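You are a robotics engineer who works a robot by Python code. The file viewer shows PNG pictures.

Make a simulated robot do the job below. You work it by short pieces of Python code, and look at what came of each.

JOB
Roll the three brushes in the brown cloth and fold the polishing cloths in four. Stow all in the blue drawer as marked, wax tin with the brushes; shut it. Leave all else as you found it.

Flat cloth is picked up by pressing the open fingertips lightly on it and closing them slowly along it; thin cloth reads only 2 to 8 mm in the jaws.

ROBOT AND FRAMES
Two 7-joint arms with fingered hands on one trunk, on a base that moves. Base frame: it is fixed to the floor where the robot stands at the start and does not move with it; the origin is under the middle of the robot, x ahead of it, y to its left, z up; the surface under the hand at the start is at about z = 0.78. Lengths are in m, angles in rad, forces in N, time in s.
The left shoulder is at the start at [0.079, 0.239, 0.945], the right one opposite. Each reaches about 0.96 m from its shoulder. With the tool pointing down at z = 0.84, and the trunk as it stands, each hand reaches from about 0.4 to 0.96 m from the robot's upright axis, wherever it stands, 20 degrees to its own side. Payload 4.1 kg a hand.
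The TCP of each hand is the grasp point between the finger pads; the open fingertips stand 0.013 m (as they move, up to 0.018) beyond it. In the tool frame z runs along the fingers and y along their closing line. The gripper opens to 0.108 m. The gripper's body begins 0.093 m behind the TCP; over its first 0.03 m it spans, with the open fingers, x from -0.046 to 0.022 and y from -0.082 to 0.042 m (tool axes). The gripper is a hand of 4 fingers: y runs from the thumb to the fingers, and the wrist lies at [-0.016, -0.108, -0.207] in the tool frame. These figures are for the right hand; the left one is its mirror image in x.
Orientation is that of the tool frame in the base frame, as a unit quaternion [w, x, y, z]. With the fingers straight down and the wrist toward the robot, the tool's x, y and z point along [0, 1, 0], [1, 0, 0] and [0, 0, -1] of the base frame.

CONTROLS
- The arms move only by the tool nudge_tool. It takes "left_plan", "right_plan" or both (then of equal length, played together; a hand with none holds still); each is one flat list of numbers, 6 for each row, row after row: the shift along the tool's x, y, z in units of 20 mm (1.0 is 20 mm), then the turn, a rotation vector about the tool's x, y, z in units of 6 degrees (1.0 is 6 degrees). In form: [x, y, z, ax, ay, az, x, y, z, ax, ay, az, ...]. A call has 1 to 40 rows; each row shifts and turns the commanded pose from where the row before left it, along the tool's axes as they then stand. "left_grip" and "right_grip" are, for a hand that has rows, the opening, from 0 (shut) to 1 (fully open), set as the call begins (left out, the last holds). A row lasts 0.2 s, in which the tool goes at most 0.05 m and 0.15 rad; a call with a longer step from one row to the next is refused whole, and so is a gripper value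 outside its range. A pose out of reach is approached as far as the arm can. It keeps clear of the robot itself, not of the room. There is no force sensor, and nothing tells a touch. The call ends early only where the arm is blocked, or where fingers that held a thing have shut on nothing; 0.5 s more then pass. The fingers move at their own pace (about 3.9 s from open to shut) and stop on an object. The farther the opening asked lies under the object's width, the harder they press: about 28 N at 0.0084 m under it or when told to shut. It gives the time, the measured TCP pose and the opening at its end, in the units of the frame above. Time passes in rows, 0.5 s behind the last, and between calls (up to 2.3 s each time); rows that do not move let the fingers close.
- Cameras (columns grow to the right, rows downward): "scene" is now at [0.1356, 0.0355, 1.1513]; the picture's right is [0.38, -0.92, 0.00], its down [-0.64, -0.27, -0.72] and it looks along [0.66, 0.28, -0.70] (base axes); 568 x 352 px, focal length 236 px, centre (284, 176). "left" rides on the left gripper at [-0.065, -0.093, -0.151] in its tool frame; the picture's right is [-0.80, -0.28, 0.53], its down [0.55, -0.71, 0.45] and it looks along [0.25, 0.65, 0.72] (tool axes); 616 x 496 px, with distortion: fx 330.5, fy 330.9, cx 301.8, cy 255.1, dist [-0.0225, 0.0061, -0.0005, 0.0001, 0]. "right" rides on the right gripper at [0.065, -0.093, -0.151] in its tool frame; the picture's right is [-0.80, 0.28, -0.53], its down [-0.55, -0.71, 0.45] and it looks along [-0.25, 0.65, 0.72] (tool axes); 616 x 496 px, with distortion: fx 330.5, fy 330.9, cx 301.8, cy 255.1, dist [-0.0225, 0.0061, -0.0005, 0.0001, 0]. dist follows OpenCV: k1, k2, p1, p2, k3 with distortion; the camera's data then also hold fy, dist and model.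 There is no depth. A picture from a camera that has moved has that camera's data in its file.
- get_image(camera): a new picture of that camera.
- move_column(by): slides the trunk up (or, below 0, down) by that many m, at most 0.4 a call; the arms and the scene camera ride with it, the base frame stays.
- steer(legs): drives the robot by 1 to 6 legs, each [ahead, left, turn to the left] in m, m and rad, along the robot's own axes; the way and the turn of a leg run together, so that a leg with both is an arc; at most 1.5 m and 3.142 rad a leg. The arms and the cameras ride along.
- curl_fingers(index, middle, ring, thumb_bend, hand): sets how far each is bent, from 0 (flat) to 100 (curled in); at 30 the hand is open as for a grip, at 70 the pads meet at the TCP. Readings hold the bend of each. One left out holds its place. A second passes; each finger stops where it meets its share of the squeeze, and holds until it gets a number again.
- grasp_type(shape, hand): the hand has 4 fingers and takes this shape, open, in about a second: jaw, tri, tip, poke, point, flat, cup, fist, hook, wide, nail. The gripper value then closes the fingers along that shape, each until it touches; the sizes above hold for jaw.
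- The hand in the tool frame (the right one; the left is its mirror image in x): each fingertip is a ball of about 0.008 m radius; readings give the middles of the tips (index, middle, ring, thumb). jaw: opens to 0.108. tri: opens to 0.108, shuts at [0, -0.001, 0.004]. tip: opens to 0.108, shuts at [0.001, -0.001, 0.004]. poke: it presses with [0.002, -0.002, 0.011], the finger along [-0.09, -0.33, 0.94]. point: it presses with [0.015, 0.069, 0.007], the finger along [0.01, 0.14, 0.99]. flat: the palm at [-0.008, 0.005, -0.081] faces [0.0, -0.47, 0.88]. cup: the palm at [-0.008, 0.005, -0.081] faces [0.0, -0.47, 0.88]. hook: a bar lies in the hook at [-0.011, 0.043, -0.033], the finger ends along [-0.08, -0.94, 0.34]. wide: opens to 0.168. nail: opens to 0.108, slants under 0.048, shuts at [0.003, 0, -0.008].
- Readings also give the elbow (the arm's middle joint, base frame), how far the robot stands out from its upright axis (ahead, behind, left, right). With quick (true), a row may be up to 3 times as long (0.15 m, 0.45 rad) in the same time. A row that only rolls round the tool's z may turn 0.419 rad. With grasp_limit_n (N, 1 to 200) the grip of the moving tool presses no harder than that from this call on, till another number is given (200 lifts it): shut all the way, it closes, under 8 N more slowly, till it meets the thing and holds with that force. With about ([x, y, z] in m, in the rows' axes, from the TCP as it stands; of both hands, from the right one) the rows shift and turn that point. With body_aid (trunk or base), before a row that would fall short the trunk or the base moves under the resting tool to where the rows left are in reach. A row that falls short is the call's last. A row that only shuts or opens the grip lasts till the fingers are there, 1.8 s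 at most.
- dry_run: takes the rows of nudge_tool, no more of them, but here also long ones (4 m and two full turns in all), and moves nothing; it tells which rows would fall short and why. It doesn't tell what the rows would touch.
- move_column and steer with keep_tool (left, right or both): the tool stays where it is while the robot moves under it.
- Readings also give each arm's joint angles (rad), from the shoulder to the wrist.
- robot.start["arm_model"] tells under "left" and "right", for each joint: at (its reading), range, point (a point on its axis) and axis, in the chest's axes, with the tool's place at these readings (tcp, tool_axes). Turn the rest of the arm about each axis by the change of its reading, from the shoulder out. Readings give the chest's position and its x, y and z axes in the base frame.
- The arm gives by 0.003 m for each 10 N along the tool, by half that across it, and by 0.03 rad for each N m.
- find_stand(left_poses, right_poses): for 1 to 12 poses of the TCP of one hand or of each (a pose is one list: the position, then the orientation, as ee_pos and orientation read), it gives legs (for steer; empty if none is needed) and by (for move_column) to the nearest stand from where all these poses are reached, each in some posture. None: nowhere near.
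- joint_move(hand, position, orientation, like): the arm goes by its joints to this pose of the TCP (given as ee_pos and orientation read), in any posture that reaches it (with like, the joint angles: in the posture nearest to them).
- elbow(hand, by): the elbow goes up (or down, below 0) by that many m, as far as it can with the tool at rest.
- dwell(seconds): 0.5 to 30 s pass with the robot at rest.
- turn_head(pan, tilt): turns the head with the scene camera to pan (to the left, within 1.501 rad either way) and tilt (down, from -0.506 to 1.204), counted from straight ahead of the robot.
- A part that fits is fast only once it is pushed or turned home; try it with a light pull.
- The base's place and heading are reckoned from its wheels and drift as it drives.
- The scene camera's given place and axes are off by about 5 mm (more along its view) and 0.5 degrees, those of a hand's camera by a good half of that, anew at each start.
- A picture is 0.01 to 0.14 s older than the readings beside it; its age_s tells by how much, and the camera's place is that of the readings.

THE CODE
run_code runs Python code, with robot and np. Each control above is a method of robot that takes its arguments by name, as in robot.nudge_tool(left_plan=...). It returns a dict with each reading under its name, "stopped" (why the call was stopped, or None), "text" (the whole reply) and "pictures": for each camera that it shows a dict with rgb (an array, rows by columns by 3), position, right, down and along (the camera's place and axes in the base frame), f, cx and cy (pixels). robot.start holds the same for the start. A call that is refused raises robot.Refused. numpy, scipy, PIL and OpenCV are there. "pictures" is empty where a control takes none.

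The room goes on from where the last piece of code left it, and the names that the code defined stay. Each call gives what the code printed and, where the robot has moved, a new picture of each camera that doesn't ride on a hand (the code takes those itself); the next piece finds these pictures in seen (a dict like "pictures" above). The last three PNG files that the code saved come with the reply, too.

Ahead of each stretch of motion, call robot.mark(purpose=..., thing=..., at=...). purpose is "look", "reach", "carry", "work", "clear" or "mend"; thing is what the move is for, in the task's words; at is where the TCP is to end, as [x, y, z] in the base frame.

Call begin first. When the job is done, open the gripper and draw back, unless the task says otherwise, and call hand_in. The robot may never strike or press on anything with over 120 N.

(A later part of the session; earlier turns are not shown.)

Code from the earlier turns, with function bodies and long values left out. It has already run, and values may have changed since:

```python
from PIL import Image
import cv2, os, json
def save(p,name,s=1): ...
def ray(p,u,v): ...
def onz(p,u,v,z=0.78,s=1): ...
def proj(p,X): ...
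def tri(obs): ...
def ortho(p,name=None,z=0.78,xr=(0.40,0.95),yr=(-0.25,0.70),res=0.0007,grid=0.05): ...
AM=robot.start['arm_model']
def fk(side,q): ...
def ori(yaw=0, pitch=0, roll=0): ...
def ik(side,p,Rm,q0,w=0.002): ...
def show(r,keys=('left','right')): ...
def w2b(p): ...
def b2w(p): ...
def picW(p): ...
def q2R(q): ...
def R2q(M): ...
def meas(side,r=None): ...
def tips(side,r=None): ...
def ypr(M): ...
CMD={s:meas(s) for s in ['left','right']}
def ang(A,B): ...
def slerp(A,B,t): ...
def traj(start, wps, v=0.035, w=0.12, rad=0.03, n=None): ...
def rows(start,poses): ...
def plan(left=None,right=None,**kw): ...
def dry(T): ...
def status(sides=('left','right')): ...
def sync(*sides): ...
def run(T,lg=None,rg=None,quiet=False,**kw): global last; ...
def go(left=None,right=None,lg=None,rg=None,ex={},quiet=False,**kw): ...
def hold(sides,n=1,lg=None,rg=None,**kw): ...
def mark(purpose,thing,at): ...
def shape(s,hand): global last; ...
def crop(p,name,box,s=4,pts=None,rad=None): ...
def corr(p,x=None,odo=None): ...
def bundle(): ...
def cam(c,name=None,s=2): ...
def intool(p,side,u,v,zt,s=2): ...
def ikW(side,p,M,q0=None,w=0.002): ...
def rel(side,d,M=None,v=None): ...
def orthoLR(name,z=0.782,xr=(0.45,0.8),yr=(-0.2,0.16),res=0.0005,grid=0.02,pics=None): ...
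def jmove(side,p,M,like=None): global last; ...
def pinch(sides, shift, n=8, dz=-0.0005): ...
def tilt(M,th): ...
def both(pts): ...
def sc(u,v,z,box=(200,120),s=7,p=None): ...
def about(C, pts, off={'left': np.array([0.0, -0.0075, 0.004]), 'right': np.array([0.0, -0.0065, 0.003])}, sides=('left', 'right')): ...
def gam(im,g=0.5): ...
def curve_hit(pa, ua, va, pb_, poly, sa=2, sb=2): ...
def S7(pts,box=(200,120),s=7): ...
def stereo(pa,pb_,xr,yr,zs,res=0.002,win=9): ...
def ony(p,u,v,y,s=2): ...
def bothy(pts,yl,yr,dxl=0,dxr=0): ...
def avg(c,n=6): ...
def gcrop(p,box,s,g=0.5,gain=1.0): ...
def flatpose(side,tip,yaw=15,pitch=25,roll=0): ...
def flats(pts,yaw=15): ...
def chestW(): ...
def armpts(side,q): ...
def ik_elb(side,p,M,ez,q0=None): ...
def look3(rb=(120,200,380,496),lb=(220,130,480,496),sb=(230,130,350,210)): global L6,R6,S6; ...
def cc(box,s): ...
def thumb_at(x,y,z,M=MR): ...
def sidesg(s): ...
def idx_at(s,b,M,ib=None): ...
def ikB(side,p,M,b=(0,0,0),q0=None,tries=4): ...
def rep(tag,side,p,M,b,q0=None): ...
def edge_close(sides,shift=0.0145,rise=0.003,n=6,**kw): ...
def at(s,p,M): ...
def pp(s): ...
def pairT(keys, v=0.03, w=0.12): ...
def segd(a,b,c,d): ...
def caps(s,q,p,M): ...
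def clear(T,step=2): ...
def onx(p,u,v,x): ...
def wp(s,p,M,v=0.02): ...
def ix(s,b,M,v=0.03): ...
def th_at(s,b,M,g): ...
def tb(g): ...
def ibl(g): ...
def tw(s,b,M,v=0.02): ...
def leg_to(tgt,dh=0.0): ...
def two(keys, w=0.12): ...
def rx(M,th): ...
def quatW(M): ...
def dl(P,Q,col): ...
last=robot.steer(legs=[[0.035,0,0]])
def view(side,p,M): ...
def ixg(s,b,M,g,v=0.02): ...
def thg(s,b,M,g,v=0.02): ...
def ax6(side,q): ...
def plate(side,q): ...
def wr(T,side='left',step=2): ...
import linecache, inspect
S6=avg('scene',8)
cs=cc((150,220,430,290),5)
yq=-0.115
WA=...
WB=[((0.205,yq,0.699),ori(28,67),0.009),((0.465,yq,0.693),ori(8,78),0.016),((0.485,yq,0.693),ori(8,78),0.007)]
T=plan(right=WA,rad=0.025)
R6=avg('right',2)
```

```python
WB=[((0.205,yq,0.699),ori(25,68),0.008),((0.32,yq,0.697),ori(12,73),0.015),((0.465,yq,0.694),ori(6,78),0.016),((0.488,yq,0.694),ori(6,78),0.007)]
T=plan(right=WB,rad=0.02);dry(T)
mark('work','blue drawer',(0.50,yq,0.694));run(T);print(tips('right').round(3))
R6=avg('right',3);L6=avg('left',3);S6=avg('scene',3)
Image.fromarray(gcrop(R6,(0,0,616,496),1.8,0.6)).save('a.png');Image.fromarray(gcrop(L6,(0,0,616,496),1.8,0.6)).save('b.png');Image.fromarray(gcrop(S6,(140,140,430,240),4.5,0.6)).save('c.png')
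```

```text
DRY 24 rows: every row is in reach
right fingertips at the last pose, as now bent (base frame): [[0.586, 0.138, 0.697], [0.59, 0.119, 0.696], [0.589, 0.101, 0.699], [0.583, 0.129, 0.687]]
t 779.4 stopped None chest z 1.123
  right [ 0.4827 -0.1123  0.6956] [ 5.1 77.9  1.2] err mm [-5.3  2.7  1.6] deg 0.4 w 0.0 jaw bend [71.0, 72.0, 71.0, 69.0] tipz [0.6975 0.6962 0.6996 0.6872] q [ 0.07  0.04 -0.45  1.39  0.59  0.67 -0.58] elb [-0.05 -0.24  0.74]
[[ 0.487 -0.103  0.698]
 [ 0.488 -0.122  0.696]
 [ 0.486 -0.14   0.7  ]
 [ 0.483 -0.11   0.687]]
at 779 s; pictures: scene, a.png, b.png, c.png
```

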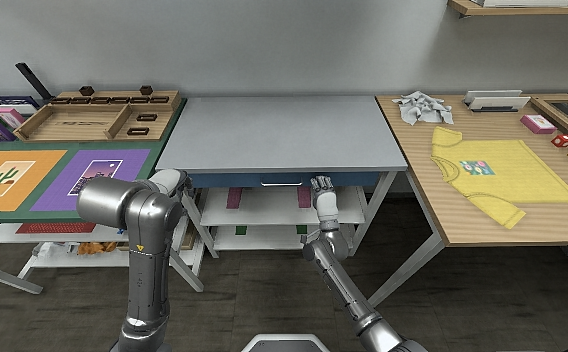

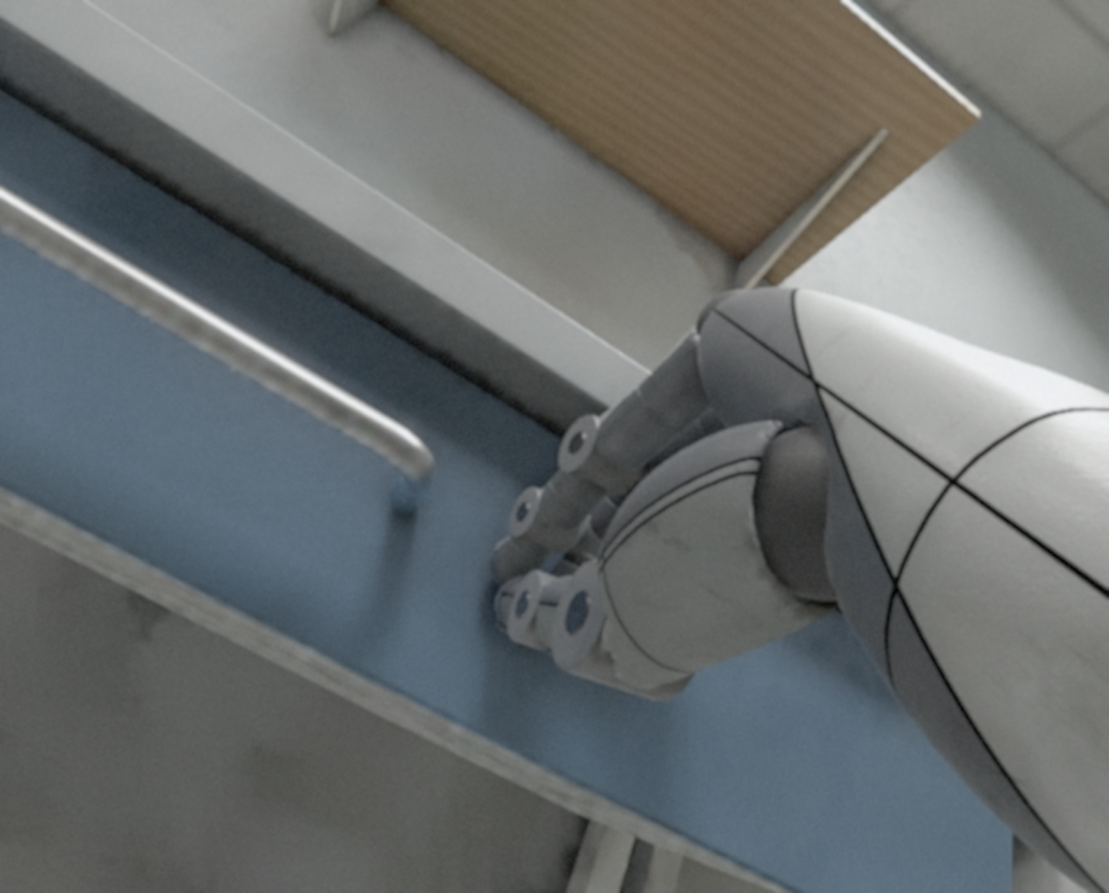

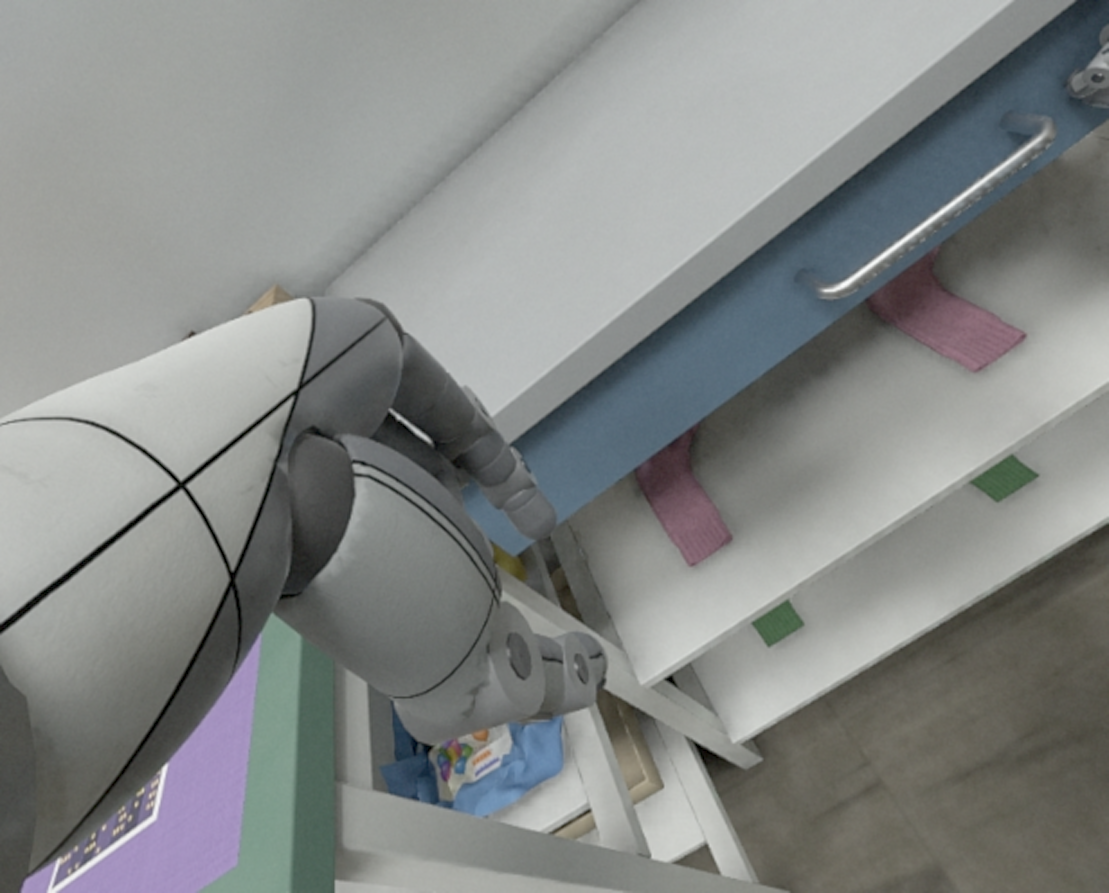

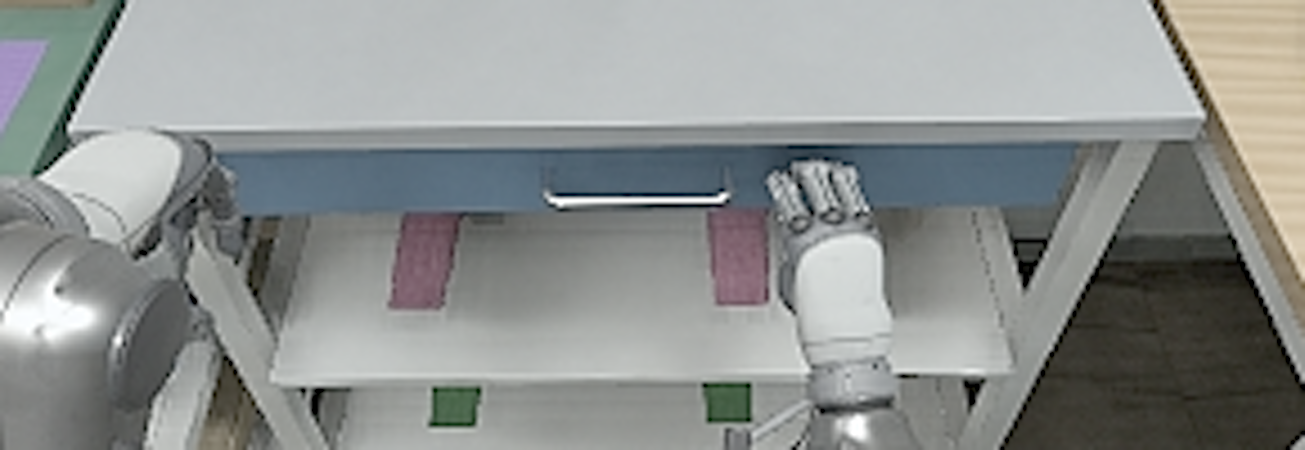

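```python
run(plan(right=[((0.510,yq,0.694),ori(6,78),0.005)]));print(tips('right').round(4))
R6=avg('right',3);L6=avg('left',3)
Image.fromarray(gcrop(R6,(0,0,616,496),1.8,0.6)).save('a.png');Image.fromarray(gcrop(L6,(230,0,616,330),3,0.6)).save('b.png')
```

```text
t 780.8 stopped None chest z 1.1231
  right [ 0.5001 -0.1121  0.6965] [ 5.2 78.   1.3] err mm [-9.9  2.9  2.5] deg 0.5 w 0.0003 jaw bend [71.0, 72.0, 71.0, 68.0] tipz [0.6979 0.6975 0.6995 0.6881] q [ 0.12  0.04 -0.44  1.34  0.6   0.68 -0.56] elb [-0.03 -0.24  0.75]
[[ 0.5028 -0.1027  0.6979]
 [ 0.5027 -0.1223  0.6975]
 [ 0.5031 -0.1395  0.6995]
 [ 0.5002 -0.1102  0.6881]]
at 781 s; pictures: scene, a.png, b.png
```

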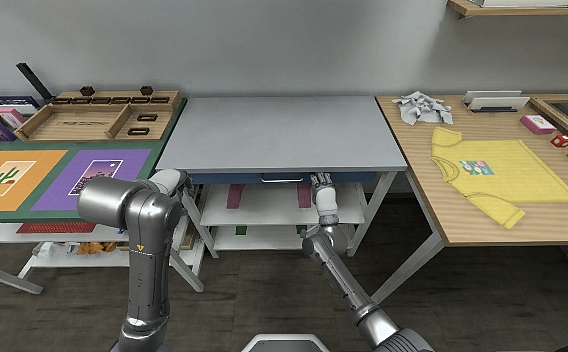

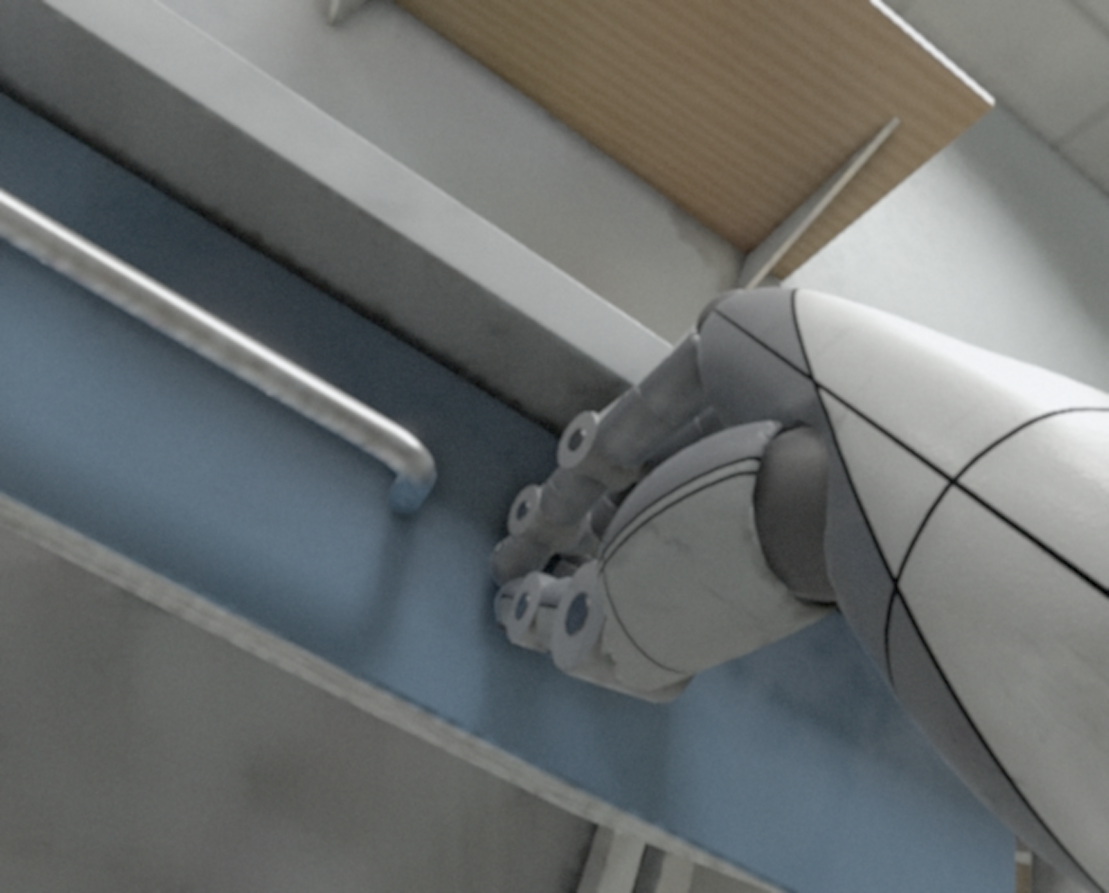

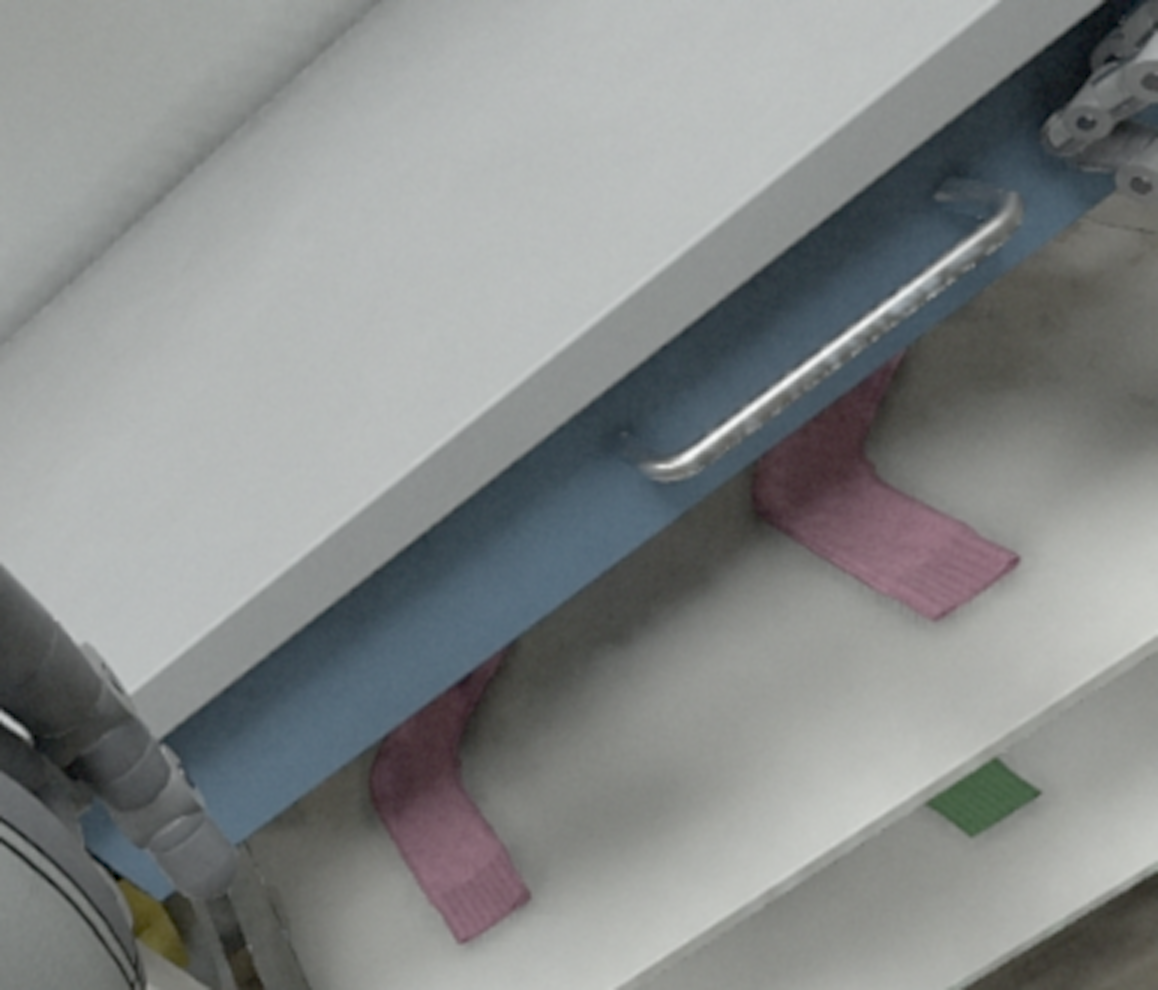

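```python
ca=cc((0,0,616,496),1.8);cb=cc((230,0,616,330),3)
print('post foot',tri([(R6,*ca(405,500),1),(L6,*cb(945,190),1)]))
print('bend',tri([(R6,*ca(415,455),1),(L6,*cb(1008,212),1)]))
print('bar',[curve_hit(L6,*cb(u,v),R6,[ca(-150,128),ca(0,213),ca(200,325),ca(390,438)],1,1) for u,v in [(960,262),(900,305),(850,343)]])
print('table lower edge',[curve_hit(L6,*cb(u,v),R6,[ca(45,0),ca(340,195),ca(630,385)],1,1) for u,v in [(1000,80),(900,158)]])
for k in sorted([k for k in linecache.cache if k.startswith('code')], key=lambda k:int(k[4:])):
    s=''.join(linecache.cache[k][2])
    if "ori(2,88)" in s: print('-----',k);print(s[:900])
```

```text
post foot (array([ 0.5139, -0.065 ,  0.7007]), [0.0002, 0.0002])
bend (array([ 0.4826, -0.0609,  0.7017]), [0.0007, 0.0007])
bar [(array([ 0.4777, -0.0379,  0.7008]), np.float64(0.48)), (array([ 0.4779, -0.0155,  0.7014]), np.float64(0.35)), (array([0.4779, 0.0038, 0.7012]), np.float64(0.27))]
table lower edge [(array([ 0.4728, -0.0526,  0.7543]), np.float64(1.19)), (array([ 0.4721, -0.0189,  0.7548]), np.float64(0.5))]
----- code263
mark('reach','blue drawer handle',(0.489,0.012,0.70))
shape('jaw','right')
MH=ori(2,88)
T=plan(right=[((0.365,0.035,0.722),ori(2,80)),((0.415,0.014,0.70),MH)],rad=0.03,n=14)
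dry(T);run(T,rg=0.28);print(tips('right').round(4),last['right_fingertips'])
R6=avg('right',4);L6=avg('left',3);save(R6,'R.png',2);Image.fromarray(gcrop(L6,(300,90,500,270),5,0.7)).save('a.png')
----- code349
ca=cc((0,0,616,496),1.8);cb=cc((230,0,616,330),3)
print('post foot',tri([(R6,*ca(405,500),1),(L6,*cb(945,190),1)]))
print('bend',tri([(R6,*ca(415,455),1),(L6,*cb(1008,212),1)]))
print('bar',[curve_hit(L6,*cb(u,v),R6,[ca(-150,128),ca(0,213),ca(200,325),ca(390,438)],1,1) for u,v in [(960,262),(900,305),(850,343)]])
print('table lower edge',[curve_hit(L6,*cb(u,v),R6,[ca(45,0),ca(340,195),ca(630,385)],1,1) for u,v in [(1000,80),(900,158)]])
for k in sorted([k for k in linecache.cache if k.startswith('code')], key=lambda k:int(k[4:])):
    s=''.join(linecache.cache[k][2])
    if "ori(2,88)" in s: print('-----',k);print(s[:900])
at 781 s; pictures: none, as the robot has not moved
```

```python
T=plan(right=[((0.43,yq-0.005,0.696),ori(7,77),0.025),((0.33,-0.17,0.72),ori(14,68),0.018)],rad=0.02)
T['left']=[CMD['left']]*len(T['right']);dry(T)
mark('clear','blue drawer',T['right'][-1][0]);run(T,lg=0.9,rg=0.9)
```

```text
DRY 10 rows: every row is in reach
left fingertips at the last pose, as now bent (base frame): [[0.397, 0.476, 0.824], [0.36, 0.485, 0.875], [0.355, 0.503, 0.883], [0.346, 0.478, 0.818]]
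right fingertips at the last pose, as now bent (base frame): [[0.431, 0.069, 0.721], [0.436, 0.051, 0.72], [0.441, 0.033, 0.723], [0.429, 0.06, 0.712]]
t 783.3 stopped None chest z 1.123
  right [ 0.3292 -0.1703  0.7204] [13.9 68.   0. ] err mm [-0.8 -0.3  0.4] deg 0.1 w 0.0957 jaw bend [34.0, 34.0, 34.0, 34.0] tipz [0.7704 0.7711 0.7725 0.6668] q [-0.36  0.22 -0.44  1.98  0.51  0.31 -0.47] elb [-0.22 -0.31  0.76]
  left [0.306  0.2502 0.8252] [-3.9  7.7  0. ] err mm [1.  0.2 0.2] deg 0.3 w 0.0966 tip bend [34.0, 93.0, 95.0, 34.0] tipz [0.8296 0.8752 0.8835 0.8151] q [ 0.09  0.14 -0.14  2.51  0.04 -1.8   0.18] elb [-0.03  0.28  0.75]
at 783 s; pictures: scene
```

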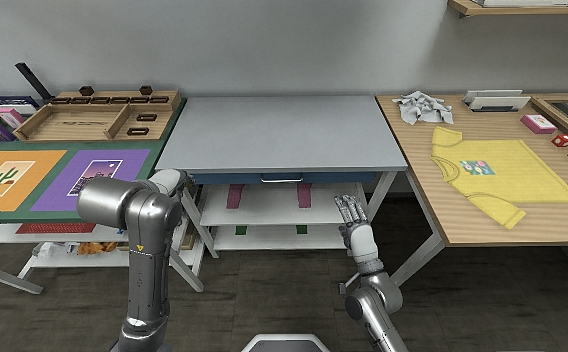

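```python
R7=avg('right',3);L7=avg('left',3);S7=avg('scene',4)
d=np.abs(L7['rgb'][0:330,230:616]-L6['rgb'][0:330,230:616]).mean(2)
a=np.hstack([gcrop(L6,(400,20,616,200),3,0.6),gcrop(L7,(400,20,616,200),3,0.6)]);Image.fromarray(a).save('a.png')
Image.fromarray(gcrop(R7,(0,0,616,496),1.6,0.6)).save('b.png')
s0=robot.start['pictures']['scene']['rgb']
Image.fromarray(np.vstack([cv2.resize(s0.astype(np.uint8),None,fx=2,fy=2,interpolation=cv2.INTER_CUBIC),cv2.resize(S7['rgb'].astype(np.uint8),None,fx=2,fy=2,interpolation=cv2.INTER_CUBIC)])).save('c.png')
```

```text
at 783 s; pictures: a.png, b.png, c.png
```

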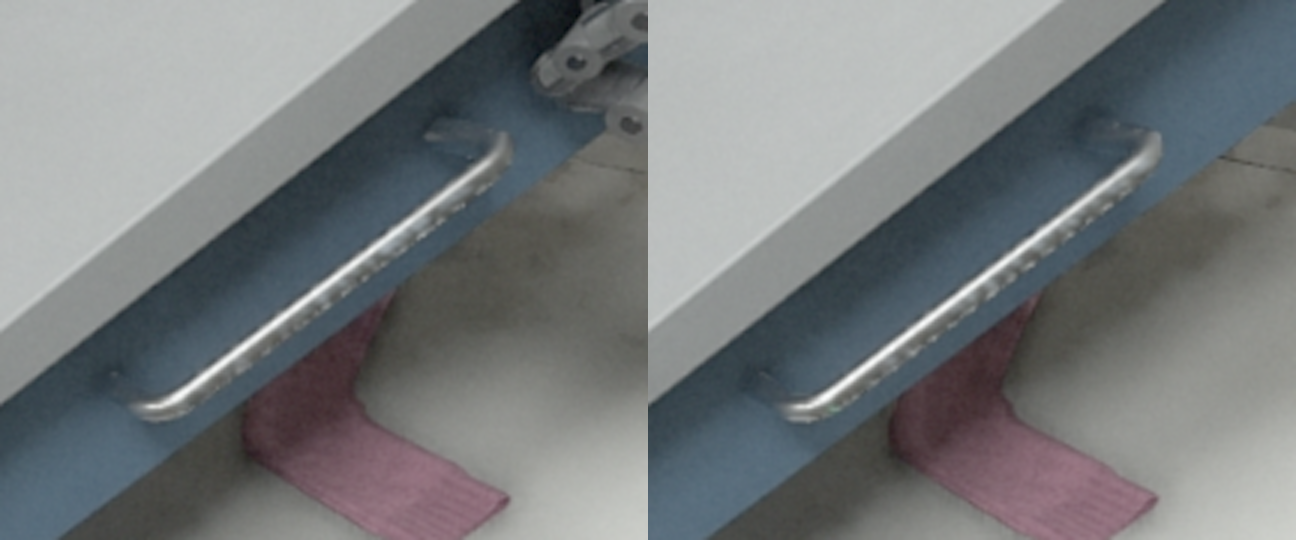

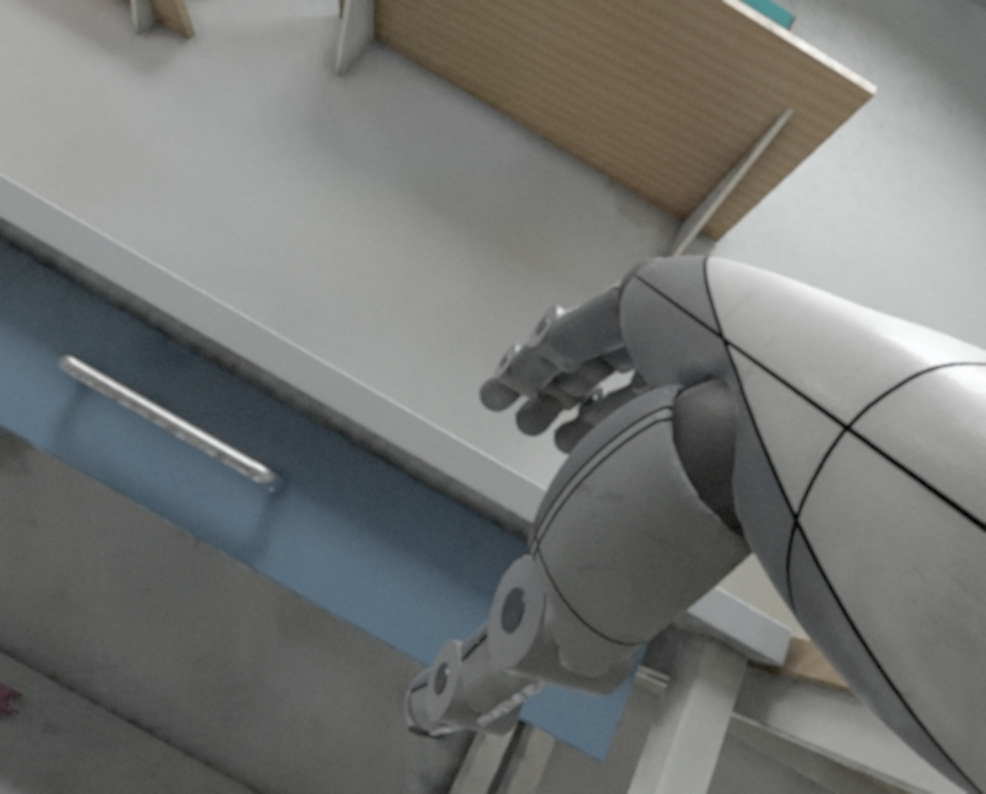

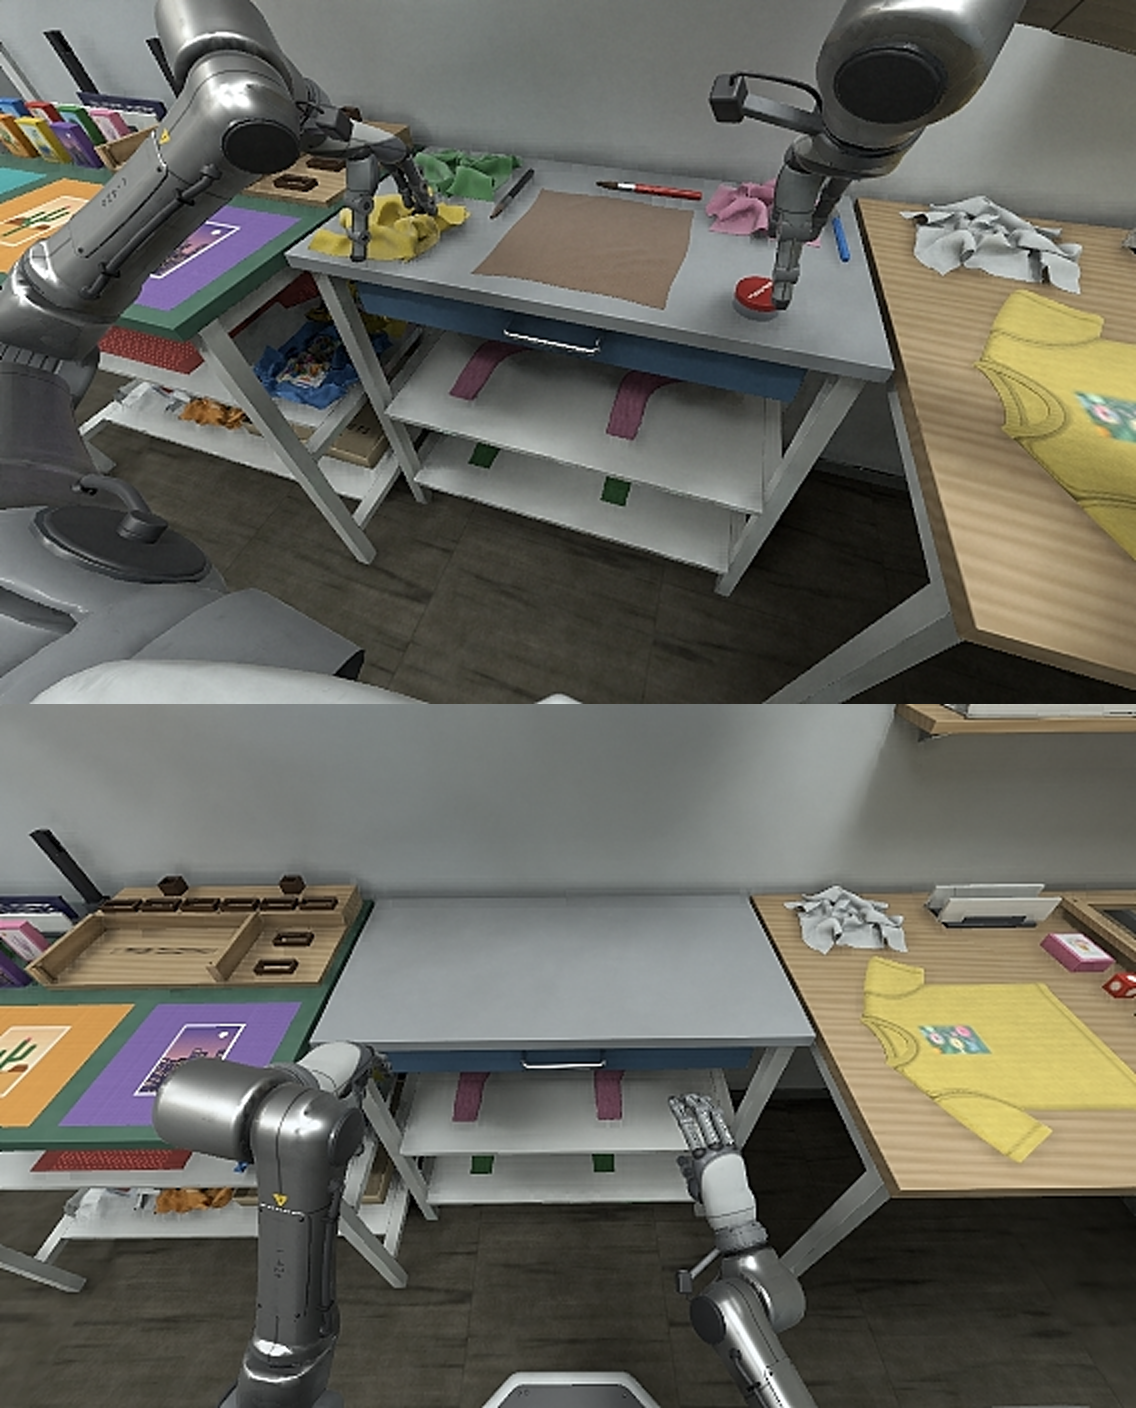

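Request:
hand_in()

```text
Handed in.
```

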